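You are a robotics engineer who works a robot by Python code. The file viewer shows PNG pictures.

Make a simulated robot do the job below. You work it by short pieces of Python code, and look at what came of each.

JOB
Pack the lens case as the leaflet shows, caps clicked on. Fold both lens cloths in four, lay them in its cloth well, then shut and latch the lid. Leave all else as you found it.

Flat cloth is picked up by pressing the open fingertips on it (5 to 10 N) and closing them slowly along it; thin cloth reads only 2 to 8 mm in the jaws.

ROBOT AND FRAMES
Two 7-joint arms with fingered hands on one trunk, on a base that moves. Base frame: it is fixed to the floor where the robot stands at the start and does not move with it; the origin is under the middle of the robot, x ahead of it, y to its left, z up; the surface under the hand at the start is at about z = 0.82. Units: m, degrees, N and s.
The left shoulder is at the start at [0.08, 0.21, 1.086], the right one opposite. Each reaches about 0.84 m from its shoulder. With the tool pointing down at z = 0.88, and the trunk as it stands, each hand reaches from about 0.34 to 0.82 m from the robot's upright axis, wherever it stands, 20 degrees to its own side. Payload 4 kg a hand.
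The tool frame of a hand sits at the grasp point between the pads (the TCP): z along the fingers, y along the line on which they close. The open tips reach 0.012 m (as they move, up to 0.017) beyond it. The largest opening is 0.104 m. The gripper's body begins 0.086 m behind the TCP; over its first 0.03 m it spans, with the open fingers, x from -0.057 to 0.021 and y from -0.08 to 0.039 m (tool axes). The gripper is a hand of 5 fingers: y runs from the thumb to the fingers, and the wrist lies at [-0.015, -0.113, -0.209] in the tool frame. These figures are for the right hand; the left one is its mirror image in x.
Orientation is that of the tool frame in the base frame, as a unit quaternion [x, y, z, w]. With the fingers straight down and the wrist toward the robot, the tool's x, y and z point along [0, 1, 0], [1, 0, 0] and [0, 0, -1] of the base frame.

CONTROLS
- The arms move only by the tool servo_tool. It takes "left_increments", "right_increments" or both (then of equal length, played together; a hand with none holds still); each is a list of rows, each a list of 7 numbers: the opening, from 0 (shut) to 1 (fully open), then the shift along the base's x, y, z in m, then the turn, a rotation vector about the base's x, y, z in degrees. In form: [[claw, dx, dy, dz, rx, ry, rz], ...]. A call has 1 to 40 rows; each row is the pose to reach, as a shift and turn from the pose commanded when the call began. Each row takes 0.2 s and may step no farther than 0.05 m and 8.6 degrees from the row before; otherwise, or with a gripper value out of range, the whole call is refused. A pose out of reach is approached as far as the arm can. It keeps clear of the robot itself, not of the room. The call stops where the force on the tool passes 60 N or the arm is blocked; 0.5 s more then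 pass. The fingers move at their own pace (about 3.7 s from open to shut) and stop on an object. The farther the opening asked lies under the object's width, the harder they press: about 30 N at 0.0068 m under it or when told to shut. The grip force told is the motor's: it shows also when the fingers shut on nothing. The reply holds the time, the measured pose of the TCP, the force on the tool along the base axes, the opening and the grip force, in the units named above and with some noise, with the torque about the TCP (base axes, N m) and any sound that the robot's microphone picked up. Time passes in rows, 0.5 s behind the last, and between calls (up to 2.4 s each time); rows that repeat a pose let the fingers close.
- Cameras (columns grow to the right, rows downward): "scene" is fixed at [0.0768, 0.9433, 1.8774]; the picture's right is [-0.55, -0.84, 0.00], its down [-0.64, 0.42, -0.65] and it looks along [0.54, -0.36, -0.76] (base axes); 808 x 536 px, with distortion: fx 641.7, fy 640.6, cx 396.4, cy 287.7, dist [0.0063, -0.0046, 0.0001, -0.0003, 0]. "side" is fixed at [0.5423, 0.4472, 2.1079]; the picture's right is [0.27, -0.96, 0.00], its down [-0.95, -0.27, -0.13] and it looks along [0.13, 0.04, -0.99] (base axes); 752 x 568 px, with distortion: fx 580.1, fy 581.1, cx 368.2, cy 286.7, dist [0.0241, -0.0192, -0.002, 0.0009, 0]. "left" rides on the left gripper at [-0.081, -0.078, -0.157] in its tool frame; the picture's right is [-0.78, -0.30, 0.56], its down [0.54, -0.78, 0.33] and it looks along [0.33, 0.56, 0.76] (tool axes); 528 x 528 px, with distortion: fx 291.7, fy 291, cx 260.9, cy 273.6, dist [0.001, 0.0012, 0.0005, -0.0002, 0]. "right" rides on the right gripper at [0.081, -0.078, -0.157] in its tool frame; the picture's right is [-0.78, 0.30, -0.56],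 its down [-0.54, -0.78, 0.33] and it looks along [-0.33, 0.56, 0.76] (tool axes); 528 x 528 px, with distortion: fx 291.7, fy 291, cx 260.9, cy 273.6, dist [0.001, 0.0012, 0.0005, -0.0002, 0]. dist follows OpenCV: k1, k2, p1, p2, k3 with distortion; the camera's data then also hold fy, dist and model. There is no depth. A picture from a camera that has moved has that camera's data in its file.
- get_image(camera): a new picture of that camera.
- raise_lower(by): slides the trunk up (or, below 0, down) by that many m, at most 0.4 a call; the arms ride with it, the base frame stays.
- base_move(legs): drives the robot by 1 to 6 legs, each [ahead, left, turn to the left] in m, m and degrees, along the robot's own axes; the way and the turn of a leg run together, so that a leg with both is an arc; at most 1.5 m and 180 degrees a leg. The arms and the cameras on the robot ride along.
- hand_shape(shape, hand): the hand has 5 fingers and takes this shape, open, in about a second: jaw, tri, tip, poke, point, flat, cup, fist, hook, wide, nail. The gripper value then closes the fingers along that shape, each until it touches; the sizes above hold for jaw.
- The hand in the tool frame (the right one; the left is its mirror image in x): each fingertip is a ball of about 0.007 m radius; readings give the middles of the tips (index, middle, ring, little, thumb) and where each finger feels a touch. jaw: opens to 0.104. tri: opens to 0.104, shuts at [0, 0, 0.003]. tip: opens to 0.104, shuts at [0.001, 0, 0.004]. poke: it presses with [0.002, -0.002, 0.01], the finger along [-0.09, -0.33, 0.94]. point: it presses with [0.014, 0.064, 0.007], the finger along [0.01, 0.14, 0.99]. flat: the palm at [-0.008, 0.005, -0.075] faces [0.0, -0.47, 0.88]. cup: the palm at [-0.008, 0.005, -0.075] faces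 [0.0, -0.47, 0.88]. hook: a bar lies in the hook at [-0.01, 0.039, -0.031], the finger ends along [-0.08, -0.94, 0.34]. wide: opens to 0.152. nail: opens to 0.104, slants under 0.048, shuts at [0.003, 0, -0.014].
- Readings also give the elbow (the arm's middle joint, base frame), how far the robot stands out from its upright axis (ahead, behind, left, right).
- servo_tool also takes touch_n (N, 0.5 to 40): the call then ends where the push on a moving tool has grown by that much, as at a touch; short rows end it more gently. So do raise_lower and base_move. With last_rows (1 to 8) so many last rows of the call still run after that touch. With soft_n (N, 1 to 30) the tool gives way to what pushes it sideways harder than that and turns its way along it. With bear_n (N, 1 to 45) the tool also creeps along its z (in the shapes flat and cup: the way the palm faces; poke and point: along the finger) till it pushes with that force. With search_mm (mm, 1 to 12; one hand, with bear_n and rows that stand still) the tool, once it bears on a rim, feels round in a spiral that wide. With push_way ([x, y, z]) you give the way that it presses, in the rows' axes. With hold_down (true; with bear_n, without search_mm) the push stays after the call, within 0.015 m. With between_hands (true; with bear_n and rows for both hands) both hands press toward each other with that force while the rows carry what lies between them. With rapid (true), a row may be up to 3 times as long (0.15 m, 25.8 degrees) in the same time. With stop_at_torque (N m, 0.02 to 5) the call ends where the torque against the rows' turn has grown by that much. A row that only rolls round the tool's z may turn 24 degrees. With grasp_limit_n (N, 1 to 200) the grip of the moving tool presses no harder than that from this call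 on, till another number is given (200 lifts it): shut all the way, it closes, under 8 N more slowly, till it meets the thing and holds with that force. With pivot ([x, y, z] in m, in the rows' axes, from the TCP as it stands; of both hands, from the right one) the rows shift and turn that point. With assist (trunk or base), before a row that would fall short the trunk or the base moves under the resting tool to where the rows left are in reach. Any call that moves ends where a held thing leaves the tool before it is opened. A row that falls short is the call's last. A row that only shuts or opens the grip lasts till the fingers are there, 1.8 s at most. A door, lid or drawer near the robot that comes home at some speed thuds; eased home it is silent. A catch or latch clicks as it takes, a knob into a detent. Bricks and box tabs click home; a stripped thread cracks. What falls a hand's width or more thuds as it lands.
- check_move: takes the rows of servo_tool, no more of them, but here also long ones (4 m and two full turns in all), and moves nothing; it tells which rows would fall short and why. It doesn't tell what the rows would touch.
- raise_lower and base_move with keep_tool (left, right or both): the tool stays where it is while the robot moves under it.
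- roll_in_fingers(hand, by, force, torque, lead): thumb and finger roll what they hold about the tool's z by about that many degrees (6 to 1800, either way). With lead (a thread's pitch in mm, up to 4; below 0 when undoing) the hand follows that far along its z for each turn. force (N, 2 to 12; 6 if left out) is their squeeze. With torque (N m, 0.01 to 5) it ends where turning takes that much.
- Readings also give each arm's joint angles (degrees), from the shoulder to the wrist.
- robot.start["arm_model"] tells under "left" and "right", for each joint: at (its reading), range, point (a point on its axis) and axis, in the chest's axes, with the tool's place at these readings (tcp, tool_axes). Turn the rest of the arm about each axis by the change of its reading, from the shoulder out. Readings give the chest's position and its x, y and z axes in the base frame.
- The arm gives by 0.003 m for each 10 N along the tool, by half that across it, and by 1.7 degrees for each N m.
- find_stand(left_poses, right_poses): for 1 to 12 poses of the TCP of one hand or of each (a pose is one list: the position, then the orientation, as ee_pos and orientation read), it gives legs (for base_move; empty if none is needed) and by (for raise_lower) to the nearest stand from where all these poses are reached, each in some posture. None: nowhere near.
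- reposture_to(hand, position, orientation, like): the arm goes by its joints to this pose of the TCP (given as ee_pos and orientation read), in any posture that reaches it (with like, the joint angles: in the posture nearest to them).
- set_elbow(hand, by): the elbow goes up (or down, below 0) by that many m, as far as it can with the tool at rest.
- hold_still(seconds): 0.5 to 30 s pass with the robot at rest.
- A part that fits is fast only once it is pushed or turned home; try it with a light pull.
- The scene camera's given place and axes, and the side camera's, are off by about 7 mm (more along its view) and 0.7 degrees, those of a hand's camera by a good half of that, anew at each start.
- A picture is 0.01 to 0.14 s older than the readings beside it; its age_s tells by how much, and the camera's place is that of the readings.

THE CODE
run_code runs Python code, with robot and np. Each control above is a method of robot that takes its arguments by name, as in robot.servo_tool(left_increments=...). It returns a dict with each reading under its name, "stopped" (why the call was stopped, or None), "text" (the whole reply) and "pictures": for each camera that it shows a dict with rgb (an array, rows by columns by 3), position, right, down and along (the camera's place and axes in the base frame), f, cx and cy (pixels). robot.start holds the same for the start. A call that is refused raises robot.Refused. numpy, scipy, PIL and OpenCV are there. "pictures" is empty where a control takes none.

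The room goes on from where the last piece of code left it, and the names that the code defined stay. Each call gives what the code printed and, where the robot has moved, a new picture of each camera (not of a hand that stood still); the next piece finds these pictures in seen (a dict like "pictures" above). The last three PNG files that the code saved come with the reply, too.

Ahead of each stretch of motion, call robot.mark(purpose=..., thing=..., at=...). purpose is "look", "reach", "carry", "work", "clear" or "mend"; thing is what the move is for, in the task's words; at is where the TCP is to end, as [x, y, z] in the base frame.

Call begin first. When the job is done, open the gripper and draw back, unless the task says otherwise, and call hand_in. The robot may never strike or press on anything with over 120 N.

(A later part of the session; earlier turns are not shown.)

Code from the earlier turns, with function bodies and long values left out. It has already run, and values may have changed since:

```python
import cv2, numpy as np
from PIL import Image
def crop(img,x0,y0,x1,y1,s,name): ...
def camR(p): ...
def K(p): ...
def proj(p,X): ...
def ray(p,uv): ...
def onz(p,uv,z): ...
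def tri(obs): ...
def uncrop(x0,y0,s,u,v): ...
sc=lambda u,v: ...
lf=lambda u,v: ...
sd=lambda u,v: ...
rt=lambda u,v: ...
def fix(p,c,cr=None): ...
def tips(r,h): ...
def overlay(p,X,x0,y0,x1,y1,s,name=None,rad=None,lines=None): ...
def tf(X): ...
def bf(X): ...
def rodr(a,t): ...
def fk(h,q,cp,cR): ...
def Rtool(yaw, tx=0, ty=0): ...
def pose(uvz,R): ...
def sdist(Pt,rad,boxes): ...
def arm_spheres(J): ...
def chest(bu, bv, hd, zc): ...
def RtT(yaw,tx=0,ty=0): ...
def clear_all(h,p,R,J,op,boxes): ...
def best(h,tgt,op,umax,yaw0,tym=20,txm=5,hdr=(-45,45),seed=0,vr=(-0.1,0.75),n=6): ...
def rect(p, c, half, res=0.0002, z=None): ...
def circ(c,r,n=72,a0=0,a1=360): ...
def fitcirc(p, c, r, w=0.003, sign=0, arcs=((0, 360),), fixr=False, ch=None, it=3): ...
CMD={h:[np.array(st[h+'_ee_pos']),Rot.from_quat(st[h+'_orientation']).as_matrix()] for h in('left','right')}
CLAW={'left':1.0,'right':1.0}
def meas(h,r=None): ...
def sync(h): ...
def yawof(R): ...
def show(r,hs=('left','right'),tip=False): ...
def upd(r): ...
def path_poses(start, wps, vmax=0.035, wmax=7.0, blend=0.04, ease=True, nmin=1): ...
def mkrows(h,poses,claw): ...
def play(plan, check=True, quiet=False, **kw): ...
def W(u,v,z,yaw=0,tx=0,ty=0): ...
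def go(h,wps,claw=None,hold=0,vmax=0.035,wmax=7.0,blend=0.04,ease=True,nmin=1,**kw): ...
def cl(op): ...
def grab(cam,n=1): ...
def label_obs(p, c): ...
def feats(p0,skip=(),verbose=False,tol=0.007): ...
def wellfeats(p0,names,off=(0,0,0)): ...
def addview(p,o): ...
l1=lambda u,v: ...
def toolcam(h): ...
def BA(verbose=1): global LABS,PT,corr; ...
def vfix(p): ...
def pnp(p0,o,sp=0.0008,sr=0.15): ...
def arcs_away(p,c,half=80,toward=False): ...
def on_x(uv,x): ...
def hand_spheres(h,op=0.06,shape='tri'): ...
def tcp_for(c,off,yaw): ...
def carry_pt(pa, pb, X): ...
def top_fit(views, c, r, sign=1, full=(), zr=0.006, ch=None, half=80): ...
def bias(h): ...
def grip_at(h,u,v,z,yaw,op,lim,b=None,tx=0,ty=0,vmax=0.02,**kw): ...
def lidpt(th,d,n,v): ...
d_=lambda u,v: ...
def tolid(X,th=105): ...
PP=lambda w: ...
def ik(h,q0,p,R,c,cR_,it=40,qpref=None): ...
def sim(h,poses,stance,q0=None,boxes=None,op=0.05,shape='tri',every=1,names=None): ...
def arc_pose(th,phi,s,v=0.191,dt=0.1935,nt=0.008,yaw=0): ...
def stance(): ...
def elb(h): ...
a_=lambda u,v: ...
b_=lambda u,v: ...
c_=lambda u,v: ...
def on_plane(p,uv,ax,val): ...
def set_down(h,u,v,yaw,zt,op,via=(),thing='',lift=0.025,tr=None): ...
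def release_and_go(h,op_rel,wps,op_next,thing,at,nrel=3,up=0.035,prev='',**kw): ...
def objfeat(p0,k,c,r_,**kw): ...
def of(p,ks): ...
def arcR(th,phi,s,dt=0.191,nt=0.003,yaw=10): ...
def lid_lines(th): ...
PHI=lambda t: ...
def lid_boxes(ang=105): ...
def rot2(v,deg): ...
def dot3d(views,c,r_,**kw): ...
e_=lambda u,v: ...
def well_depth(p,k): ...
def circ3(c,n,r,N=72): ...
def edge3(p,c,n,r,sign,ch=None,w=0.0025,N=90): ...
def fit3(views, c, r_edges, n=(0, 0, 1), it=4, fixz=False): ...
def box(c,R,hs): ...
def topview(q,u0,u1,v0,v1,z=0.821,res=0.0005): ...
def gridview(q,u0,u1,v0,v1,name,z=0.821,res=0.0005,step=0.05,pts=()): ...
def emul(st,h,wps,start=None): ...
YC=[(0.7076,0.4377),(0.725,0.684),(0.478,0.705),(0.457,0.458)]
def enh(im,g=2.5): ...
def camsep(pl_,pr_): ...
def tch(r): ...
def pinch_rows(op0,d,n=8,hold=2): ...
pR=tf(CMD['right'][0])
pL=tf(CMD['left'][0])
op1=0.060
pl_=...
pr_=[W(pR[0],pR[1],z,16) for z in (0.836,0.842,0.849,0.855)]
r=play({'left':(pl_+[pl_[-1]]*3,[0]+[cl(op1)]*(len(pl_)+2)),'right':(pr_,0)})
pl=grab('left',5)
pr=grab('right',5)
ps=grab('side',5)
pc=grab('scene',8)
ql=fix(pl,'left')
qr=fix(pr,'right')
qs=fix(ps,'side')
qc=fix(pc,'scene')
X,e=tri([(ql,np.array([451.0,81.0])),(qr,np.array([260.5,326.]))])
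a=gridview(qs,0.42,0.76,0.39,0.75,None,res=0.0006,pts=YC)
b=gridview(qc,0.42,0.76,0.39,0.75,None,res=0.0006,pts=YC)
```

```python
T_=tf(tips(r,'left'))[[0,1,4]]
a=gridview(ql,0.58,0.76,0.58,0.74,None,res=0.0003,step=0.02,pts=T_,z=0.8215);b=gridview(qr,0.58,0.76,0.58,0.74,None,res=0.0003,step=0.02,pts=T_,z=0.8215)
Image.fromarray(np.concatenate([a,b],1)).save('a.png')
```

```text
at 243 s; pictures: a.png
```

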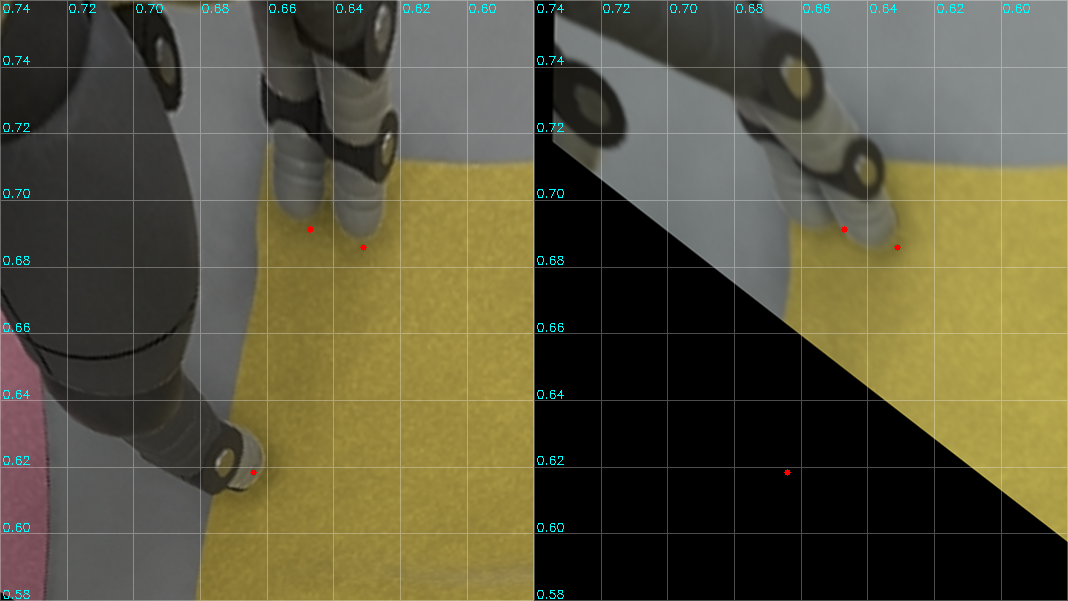

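```python
op1=0.046
robot.mark(purpose='reach',thing='yellow lens cloth',at=list(bf([0.677,0.641,0.832])))
r=go('left',[W(0.677,0.641,0.8385,-31,-0.6)],cl(op1),vmax=0.012,hold=0)
print(np.round(tf(tips(r,'left'))[[0,1,4]],4).tolist())
robot.mark(purpose='work',thing='yellow lens cloth',at=list(bf([0.677,0.641,0.832])))
r=play({'left':([W(0.677,0.641,z,-31,-0.6) for z in (0.8355,0.8335,0.8335,0.8335,0.8335)],cl(op1))},bear_n=8)
print(np.round(tf(tips(r,'left'))[[0,1,4]],4).tolist());tch(r)
```

```text
t 244.8 stopped: None
  left uvz [0.6771 0.641  0.8364] cmd [0.677  0.641  0.8385] yaw -31.0 z [ 0.004  0.002 -1.   ] F [-0.9  0.9  0.7] T [-0.17, -0.09, -0.12] open 0.0456 grip 0.0 q [7.2, 49.0, -64.3, 69.4, 29.0, -59.5, 23.1]
  | left joints allow a turn about the tool's z of: [80.0, -100.0]
[[0.6978, 0.6175, 0.833], [0.7076, 0.6337, 0.8327], [0.6519, 0.6565, 0.833]]
t 246.4 stopped: None
  left uvz [0.678  0.6403 0.8328] cmd [0.678  0.6403 0.8328] yaw -31.0 z [ 0.004 -0.    -1.   ] F [-1.1  0.3  9.3] T [0.24, 0.18, 0.03] open 0.046 grip 0.0 q [6.9, 48.8, -64.1, 68.5, 28.9, -58.7, 22.8]
  | left_mean force: [-1.34, -0.02, 10.05]
  | right_mean force: [-0.71, 1.02, -1.88]
  | left joints allow a turn about the tool's z of: [80.0, -100.0]
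[[0.6988, 0.6167, 0.8295], [0.7084, 0.6314, 0.8288], [0.6505, 0.6564, 0.8299]]
at 246 s; pictures: scene, left, side
```

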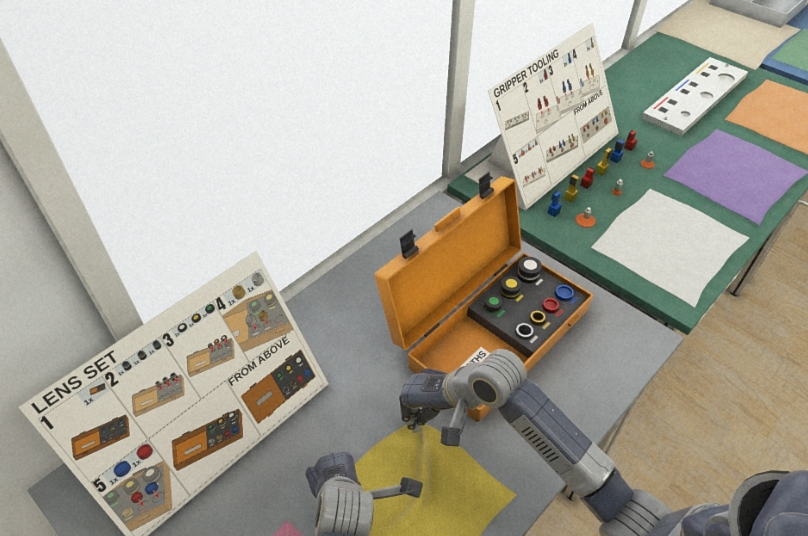

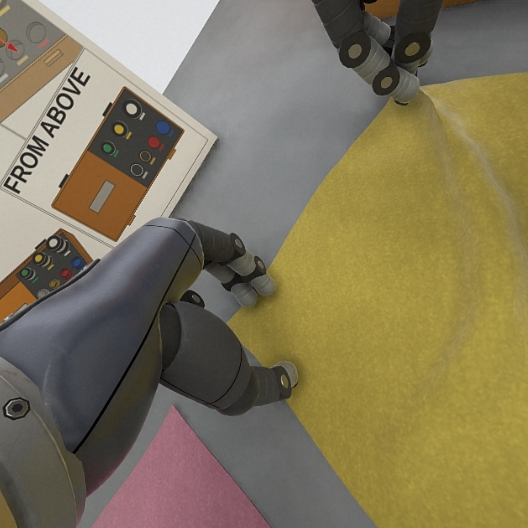

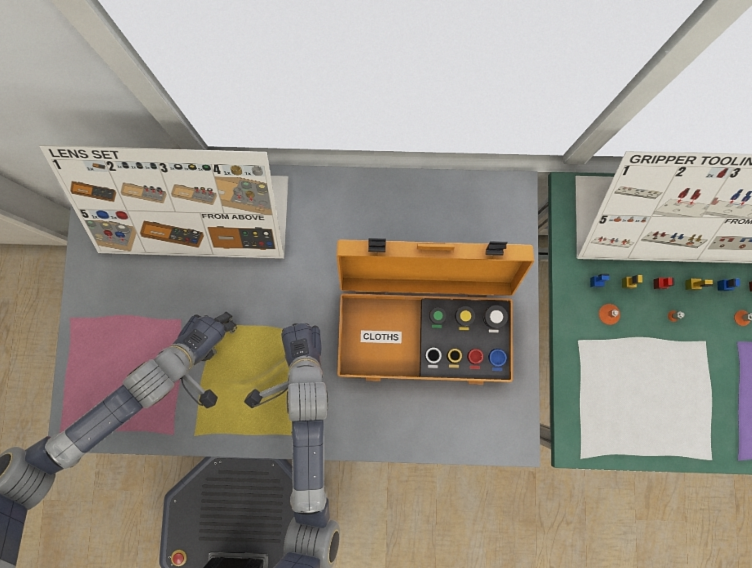

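```python
rows=[[cl(o),0,0,0,0,0,0] for o in np.linspace(op1,0.020,8)[1:]]
r=upd(robot.servo_tool(left_increments=rows,bear_n=8));sync('left');CLAW['left']=cl(0.02)
show(r,['left']);tch(r);print(np.round(tf(tips(r,'left'))[[0,1,4]],4).tolist())
pl=grab('left',3);pr=grab('right',3)
crop(pl['rgb'],180,230,380,430,4,'a.png');crop(pr['rgb'],0,40,200,240,4,'c.png')
```

```text
t 249.6 stopped: stopped in row 2 (left hand): the held thing left the tool; the commanded pose is now the measured one
  left uvz [0.6786 0.64   0.8328] cmd [0.6786 0.64   0.8328] yaw -31.0 z [ 0.007 -0.001 -1.   ] F [-2.1 -0.9  5.9] T [0.19, 0.04, 0.11] open 0.0384 grip 0.0 q [6.9, 48.7, -64.1, 68.6, 28.8, -58.5, 22.8]
  | left_mean force: [-1.28, -1.22, 4.53]
  | right_mean force: [-1.16, 1.04, -1.83]
  | left joints allow a turn about the tool's z of: [80.0, -100.0]
  | stopped in row 2 (left hand): the held thing left the tool; the commanded pose is now the measured one
[[0.6994, 0.6165, 0.8296], [0.7055, 0.6338, 0.8289], [0.6552, 0.6543, 0.8292]]
at 250 s; pictures: scene, left, side, a.png, c.png
```

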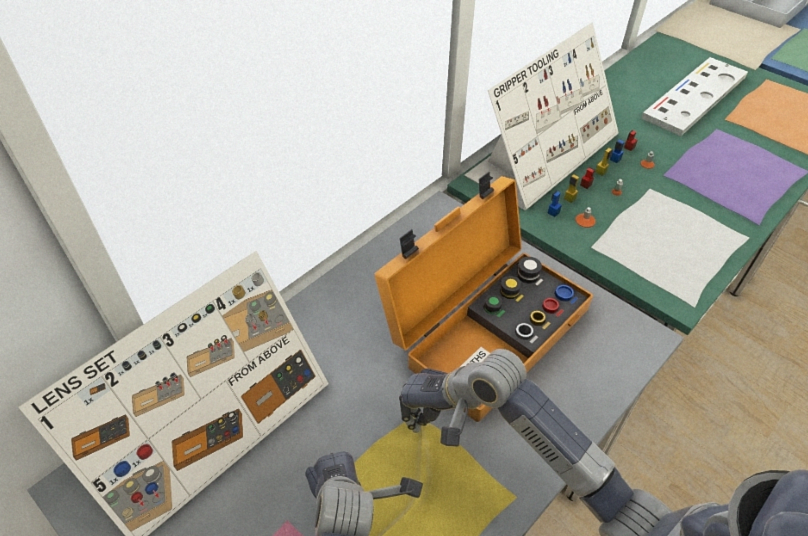

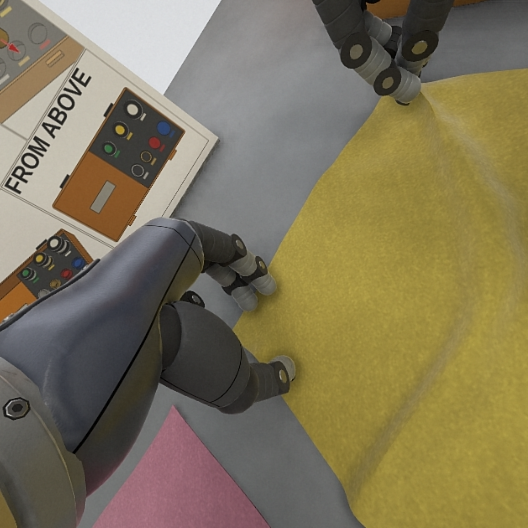

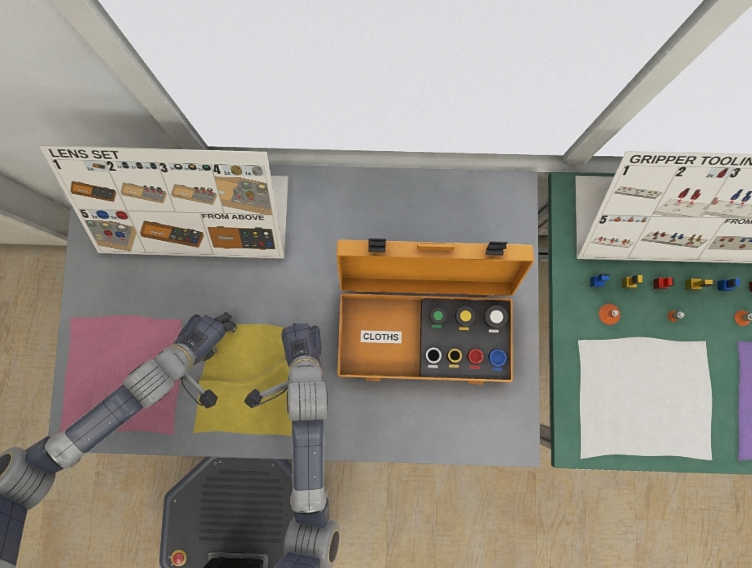

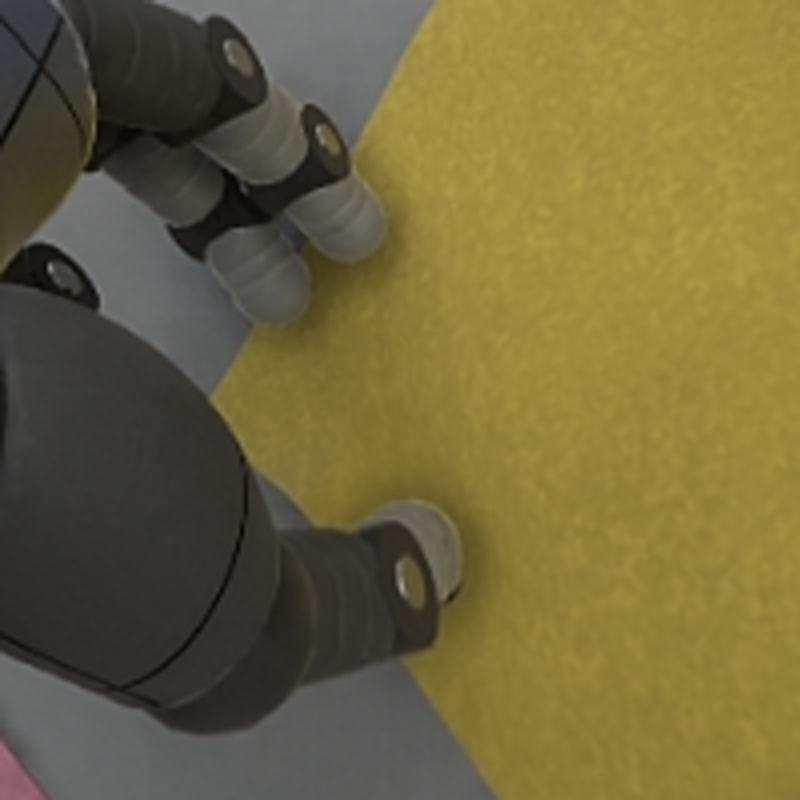

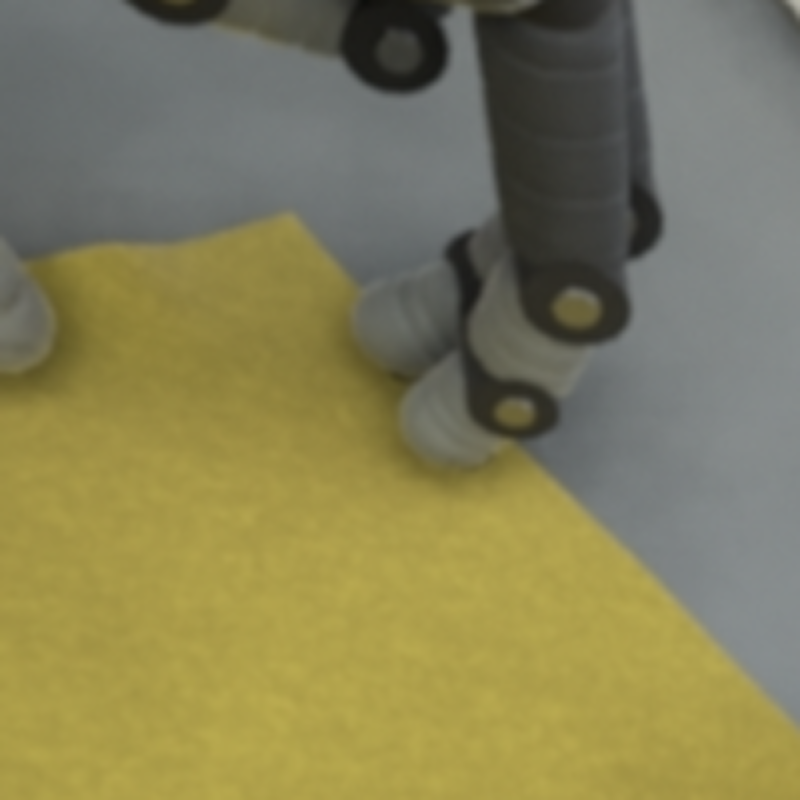

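```python
rows=[[cl(0.0384),0,0,0,0,0,0]]*3+[[0,0,0,0,0,0,0]]*3
r=upd(robot.servo_tool(left_increments=rows,bear_n=7));sync('left');CLAW['left']=0
show(r,['left']);tch(r);print(np.round(tf(tips(r,'left'))[[0,1,4]],4).tolist())
pl=grab('left',3);pr=grab('right',3)
crop(pl['rgb'],180,230,380,430,4,'a.png');crop(pr['rgb'],0,40,200,240,4,'c.png')
```

```text
t 253.3 stopped: None
  left uvz [0.6785 0.6403 0.832 ] cmd [0.6785 0.6403 0.832 ] yaw -31.0 z [ 0.005 -0.002 -1.   ] F [-1.9  0.3  6.4] T [-0.15, -0.18, 0.3] open 0.0 grip 30.4 q [6.8, 48.7, -64.0, 68.3, 28.8, -58.5, 22.7]
  | left_mean force: [-1.41, -0.64, 6.49]
  | right_mean force: [-1.0, 0.92, -1.68]
  | left joints allow a turn about the tool's z of: [80.0, -100.0]
left_touch: [-, -, -, -, [-0.003, -0.0119, 0.0114]]
[[0.6747, 0.6314, 0.8281], [0.6841, 0.6473, 0.8287], [0.6713, 0.6443, 0.8302]]
at 253 s; pictures: scene, left, side, a.png, c.png
```

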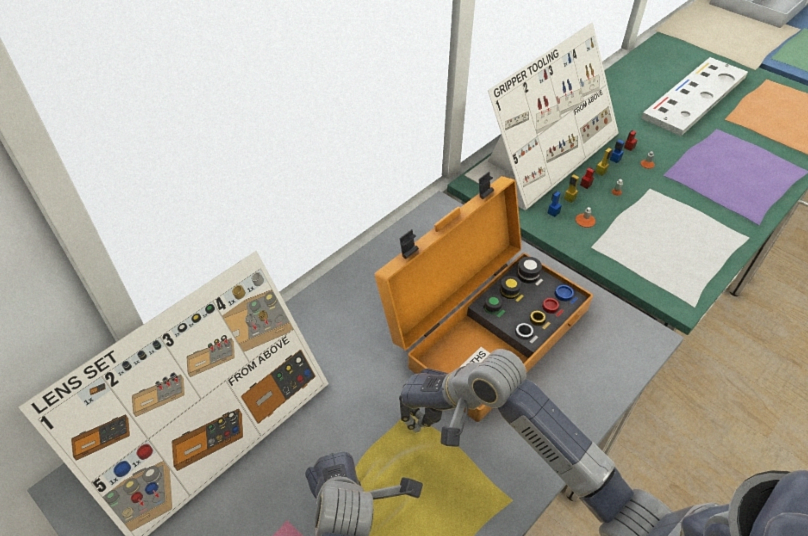

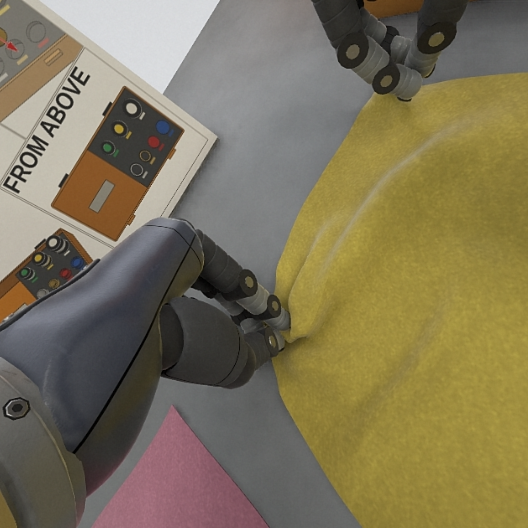

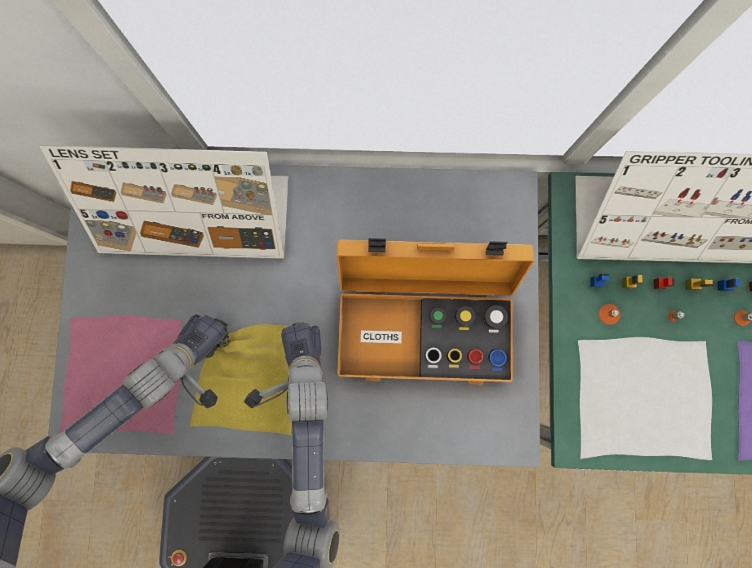

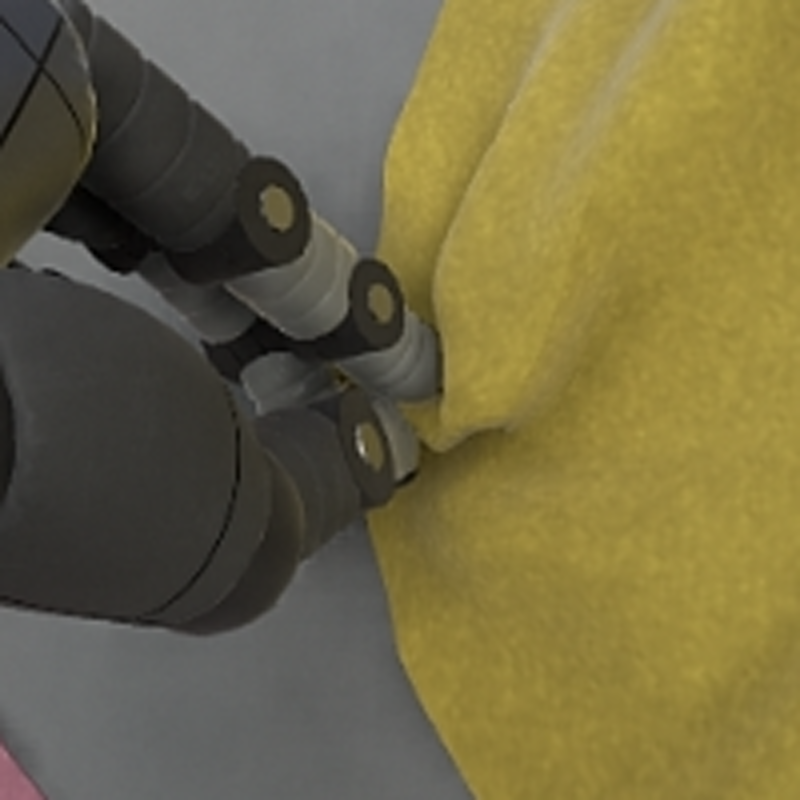

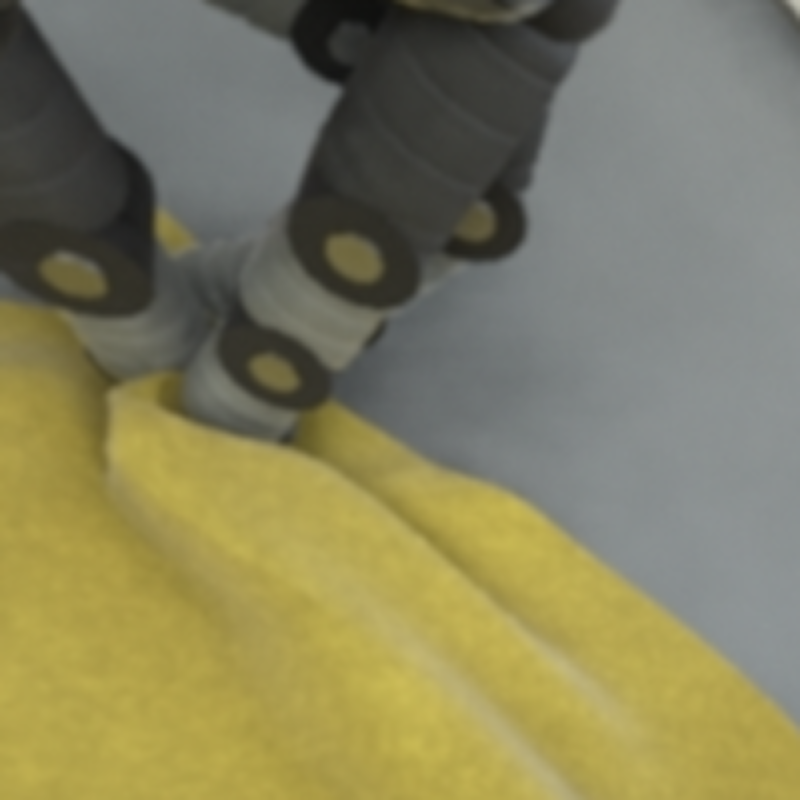

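```python
r=upd(robot.hold_still(seconds=0.5)) if False else r
pl=grab('left',5);pr=grab('right',5);ps=grab('side',5);pc=grab('scene',8)
ql=fix(pl,'left');qr=fix(pr,'right');qs=fix(ps,'side');qc=fix(pc,'scene')
show(r,['right']);print(np.round(tf(tips(r,'right'))[[0,1,4]],4).tolist())
crop(pl['rgb'],340,10,500,160,5,'b.png');crop(pr['rgb'],0,60,400,528,2,'a.png')
a=gridview(qs,0.42,0.76,0.39,0.75,None,res=0.0006,pts=YC);b=gridview(qc,0.42,0.76,0.39,0.75,None,res=0.0006,pts=YC)
Image.fromarray(np.concatenate([a,b],1)).save('c.png')
```

```text
t 253.3 stopped: None
  right uvz [0.6698 0.4637 0.8539] cmd [0.6701 0.4644 0.855 ] yaw 15.8 z [-0.003 -0.003 -1.   ] F [-0.8  1.1 -1.8] T [0.01, -0.27, -0.08] open 0.0011 grip 7.2 q [31.8, 28.2, -30.3, 86.5, 24.0, -74.9, -14.7]
  | left_mean force: [-1.41, -0.64, 6.49]
  | right_mean force: [-1.0, 0.92, -1.68]
  | left joints allow a turn about the tool's z of: [80.0, -100.0]
[[0.6681, 0.4756, 0.8527], [0.6802, 0.4524, 0.851], [0.6692, 0.4615, 0.8527]]
at 253 s; pictures: b.png, a.png, c.png
```

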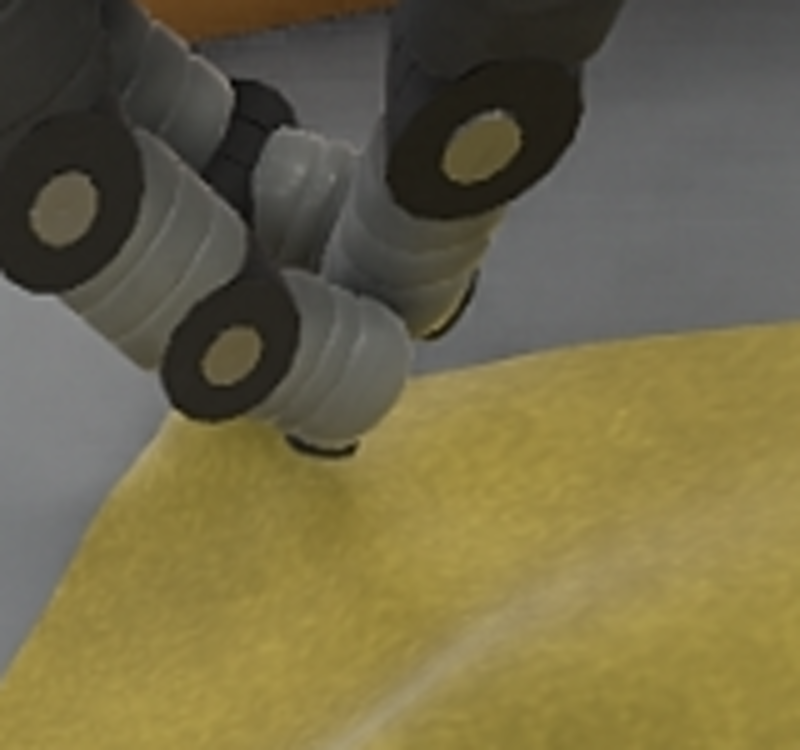

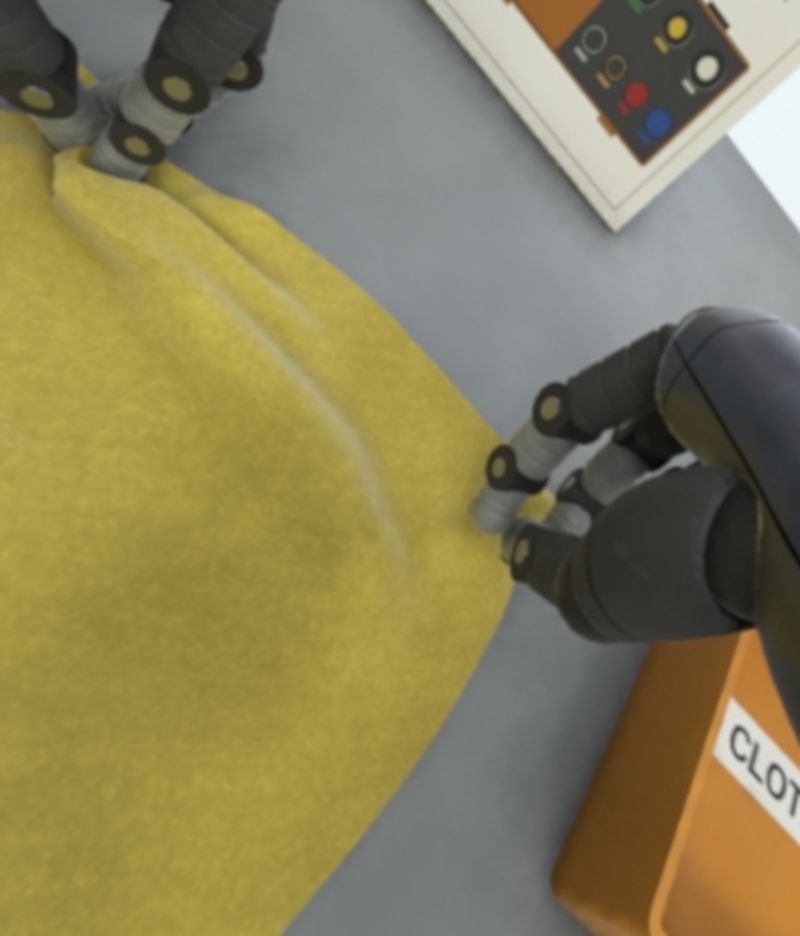

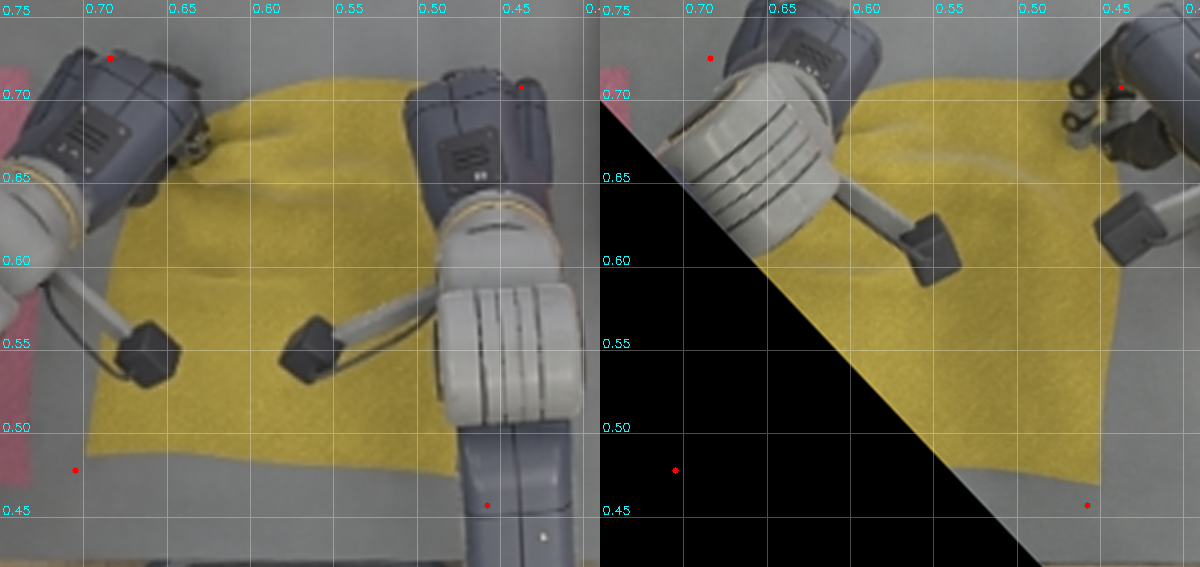

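```python
robot.mark(purpose='work',thing='yellow lens cloth',at=list(bf([0.6785,0.6403,0.847])))
rows=[[0,0,0,z,0,0,0] for z in (0.003,0.008,0.013,0.017)]
r=upd(robot.servo_tool(left_increments=rows,grasp_limit_n=10));sync('left')
show(r,['left']);tch(r);print(np.round(tf(tips(r,'left'))[[0,1,4]],4).tolist())
robot.mark(purpose='mend',thing='yellow lens cloth',at=list(CMD['right'][0]))
r=upd(robot.hand_shape(shape='tip',hand='right'));CLAW['right']=1
show(r);print(r['right_fingertips'],r['left_fingertips'])
pl=grab('left',3);pr=grab('right',3)
crop(pl['rgb'],180,230,380,430,4,'a.png');crop(pr['rgb'],0,40,200,240,4,'c.png')
```

```text
t 254.6 stopped: None
  left uvz [0.6783 0.6407 0.8455] cmd [0.6783 0.6407 0.8455] yaw -30.8 z [ 0.002  0.001 -1.   ] F [-1.6  0.3  0.5] T [0.06, -0.19, -0.04] open 0.0 grip 10.2 q [7.0, 49.6, -63.3, 70.0, 29.3, -60.9, 22.8]
  | left joints allow a turn about the tool's z of: [80.0, -100.0]
[[0.6734, 0.631, 0.8416], [0.6833, 0.6476, 0.8419], [0.6702, 0.6444, 0.8431]]
t 255.5 stopped: None
  left uvz [0.6784 0.6408 0.8454] cmd [0.6783 0.6407 0.8455] yaw -30.8 z [ 0.004  0.002 -1.   ] F [-1.5  0.4  0.7] T [0.06, -0.16, -0.05] open 0.0 grip 9.8 q [7.0, 49.6, -63.3, 70.0, 29.3, -60.8, 22.8]
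  right uvz [0.67   0.4635 0.8537] cmd [0.6701 0.4644 0.855 ] yaw 15.8 z [-0.003 -0.003 -1.   ] F [-0.8  1.1 -1.5] T [-0.02, -0.27, -0.06] open 0.0923 grip 0.0 q [31.8, 28.2, -30.3, 86.6, 24.0, -75.0, -14.7]
[[0.0059, 0.0576, 0.0024], [-0.0106, -0.0023, -0.0429], [-0.0252, -0.0061, -0.0581], [-0.0357, -0.0083, -0.0619], [-0.0031, -0.0579, 0.0025]] [[-0.0088, 0.0009, 0.0039], [0.0084, 0.0008, 0.0036], [0.0252, -0.0038, -0.0655], [0.0367, -0.0049, -0.0711], [0.0006, -0.0087, 0.0029]]
at 256 s; pictures: scene, right, left, side, a.png, c.png
```

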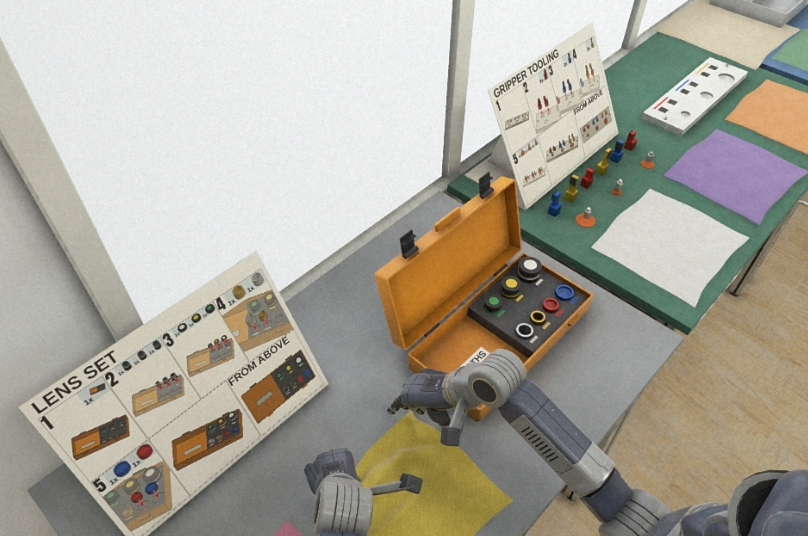

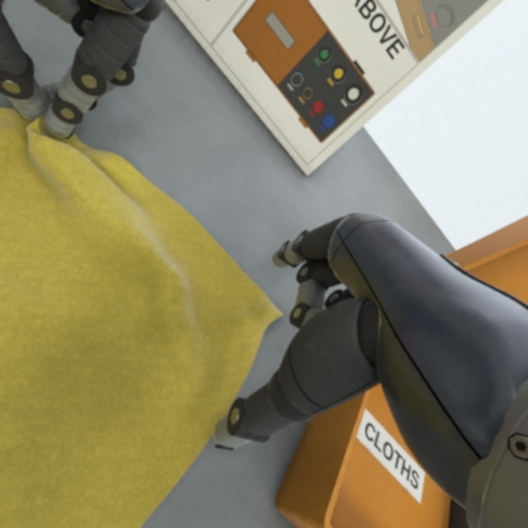

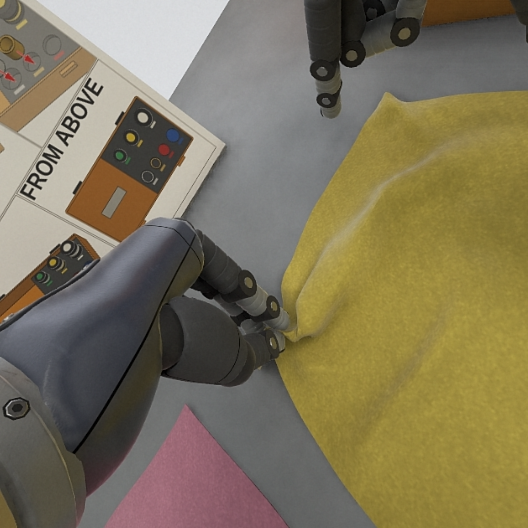

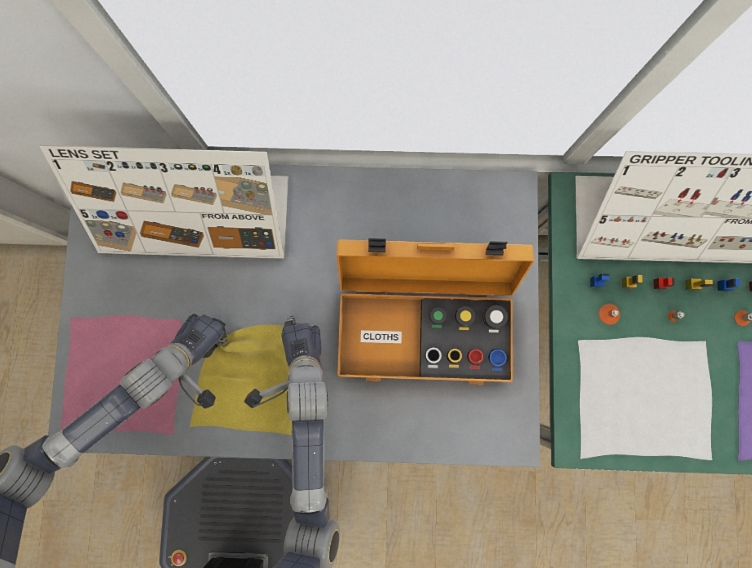

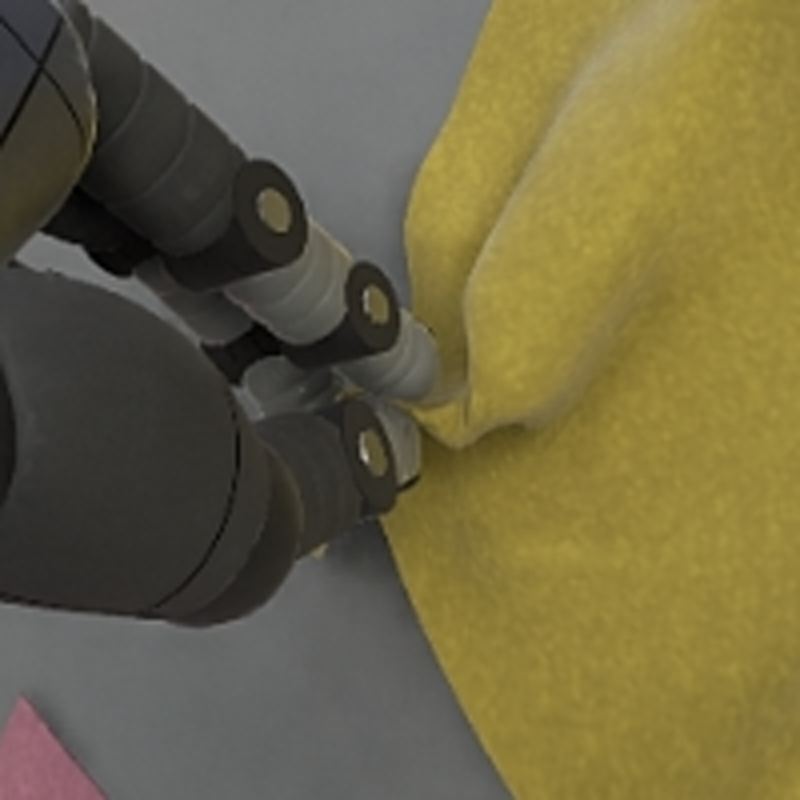

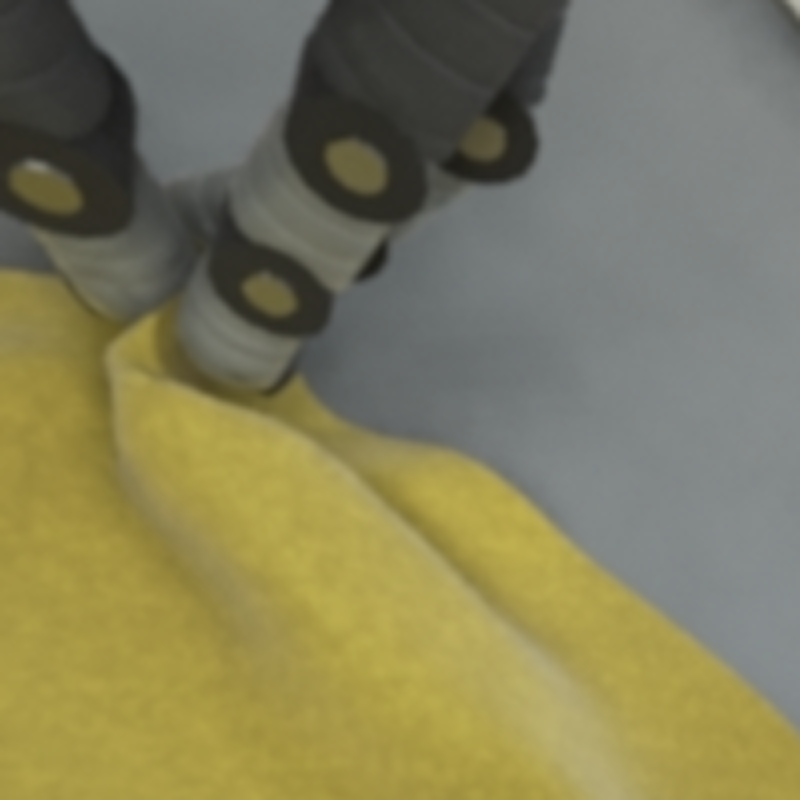

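```python
pl=grab('left',5);pr=grab('right',5);ql=fix(pl,'left');qr=fix(pr,'right')
X,e=tri([(ql,np.array([386.5,92.0])),(qr,np.array([283.,314.5]))]);print(tf(X),e)
a=gridview(ql,0.58,0.76,0.40,0.58,None,res=0.0003,step=0.02,z=0.8215);b=gridview(qr,0.58,0.76,0.40,0.58,None,res=0.0003,step=0.02,z=0.8215)
Image.fromarray(np.concatenate([a,b],1)).save('a.png')
```

```text
[0.7058 0.4451 0.8297] [array([-0.4, -0.2]), array([-0.3,  0.3])]
at 256 s; pictures: a.png
```

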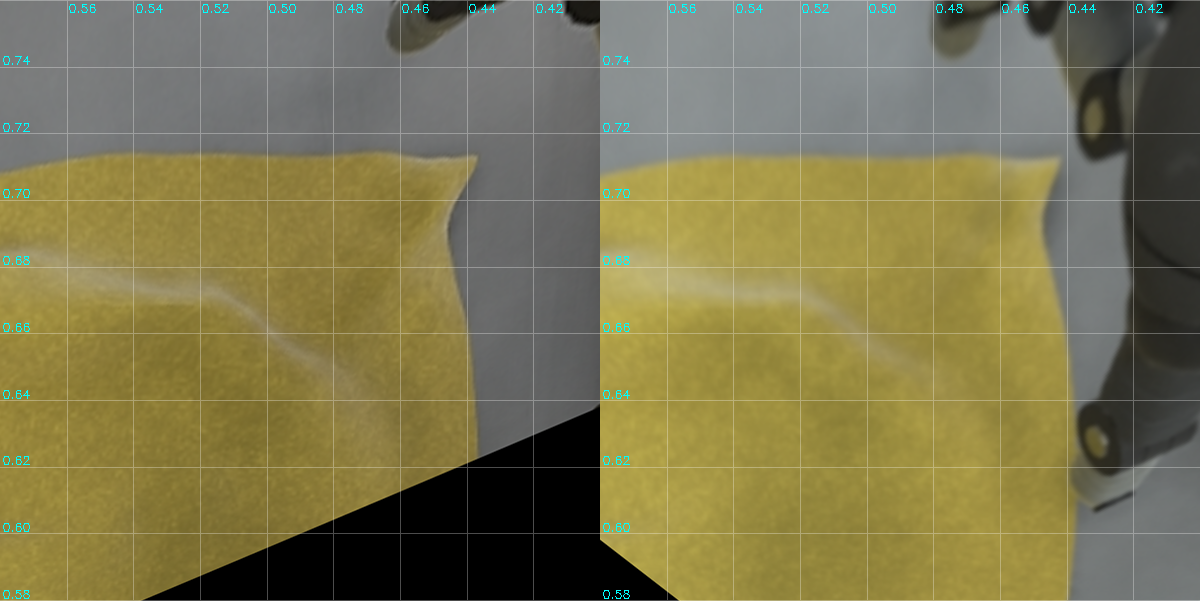

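```python
op1=0.047
robot.mark(purpose='reach',thing='yellow lens cloth',at=list(bf([0.677,0.4675,0.832])))
ps_=path_poses(CMD['right'],[W(0.677,0.4675,0.852,26,-0.4)],vmax=0.004,nmin=6)+[W(0.677,0.4675,z,26,-0.4) for z in (0.847,0.842,0.838,0.838)]
r=play({'right':(ps_,cl(op1))})
print(np.round(tf(tips(r,'right'))[[0,4]],4).tolist())
pr=grab('right',3);qr=fix(pr,'right')
gridview(qr,0.58,0.76,0.40,0.58,'a.png',res=0.0003,step=0.02,z=0.8215,pts=tf(tips(r,'right'))[[0,4]]);
```

```text
t 258.2 stopped: None
  right uvz [0.6769 0.4663 0.8368] cmd [0.677  0.4675 0.838 ] yaw 25.6 z [ 0.  0. -1.] F [0.5 0.2 0.8] T [-0.07, 0.17, 0.04] open 0.0464 grip 0.1 q [32.4, 30.0, -30.4, 80.4, 31.9, -73.0, -27.1]
  | right joints allow a turn about the tool's z of: [170.0, -100.0]
[[0.7035, 0.4797, 0.8333], [0.648, 0.4522, 0.8347]]
at 258 s; pictures: scene, right, side, a.png
```

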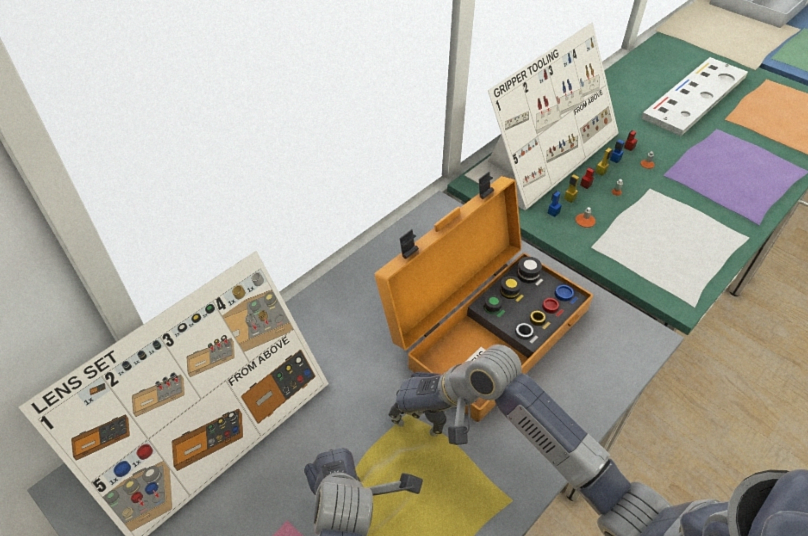

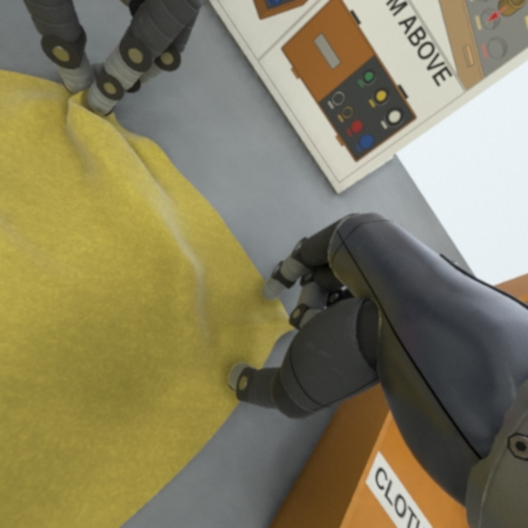

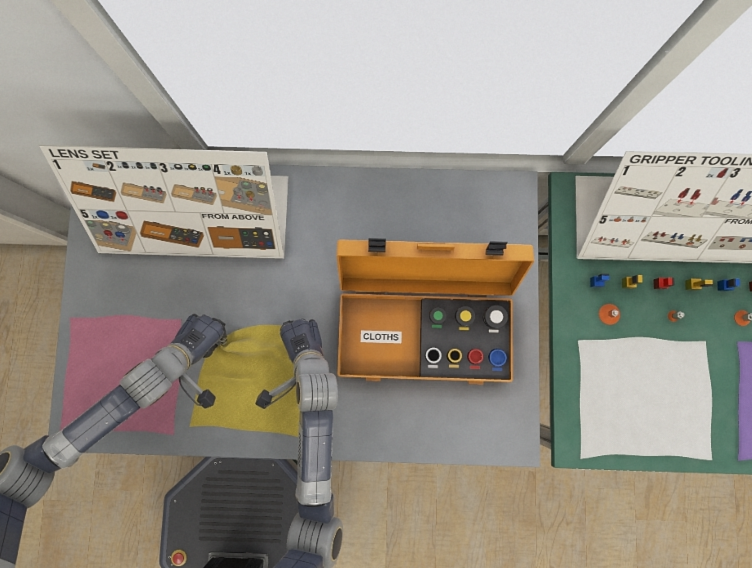

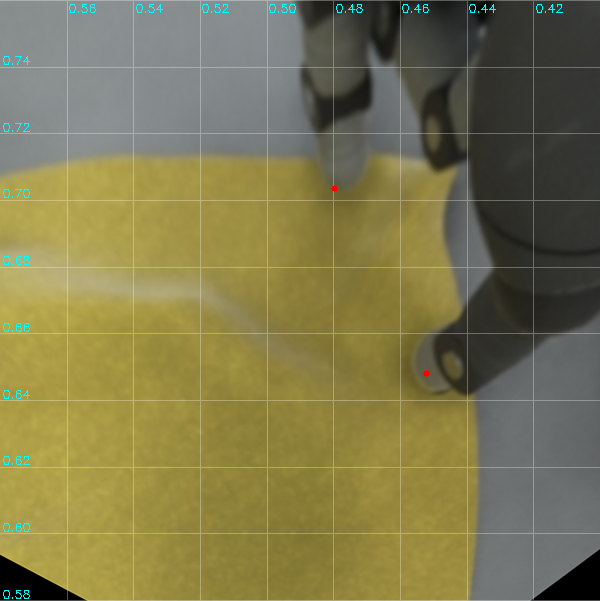

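```python
robot.mark(purpose='work',thing='yellow lens cloth',at=list(bf([0.6755,0.4675,0.832])))
ps_=[W(0.6755,0.4675,z,26,-1.5) for z in (0.8345,0.8325,0.8325,0.8325,0.8325,0.8325,0.8325,0.8325)]
r=play({'right':(ps_,[cl(op1)]*5+[0]*3)},bear_n=7,grasp_limit_n=15)
tch(r);print(np.round(tf(tips(r,'right'))[[0,4]],4).tolist())
pl=grab('left',3);pr=grab('right',3)
crop(pl['rgb'],320,20,520,220,4,'a.png');crop(pr['rgb'],150,230,350,430,4,'c.png')
```

```text
t 262.5 stopped: None
  right uvz [0.6764 0.4663 0.833 ] cmd [0.6764 0.4663 0.833 ] yaw 25.4 z [ 0.022  0.005 -1.   ] F [ 1.8 -0.   7.2] T [-0.11, 0.18, 0.05] open 0.0 grip 14.4 q [32.8, 28.7, -30.2, 80.7, 31.9, -71.2, -28.2]
  | left_mean force: [-2.5, -0.41, -0.51]
  | right_mean force: [0.55, 0.03, 7.19]
  | right joints allow a turn about the tool's z of: [170.0, -100.0]
[[0.6771, 0.4704, 0.8287], [0.6663, 0.4615, 0.8301]]
at 262 s; pictures: scene, right, side, a.png, c.png
```

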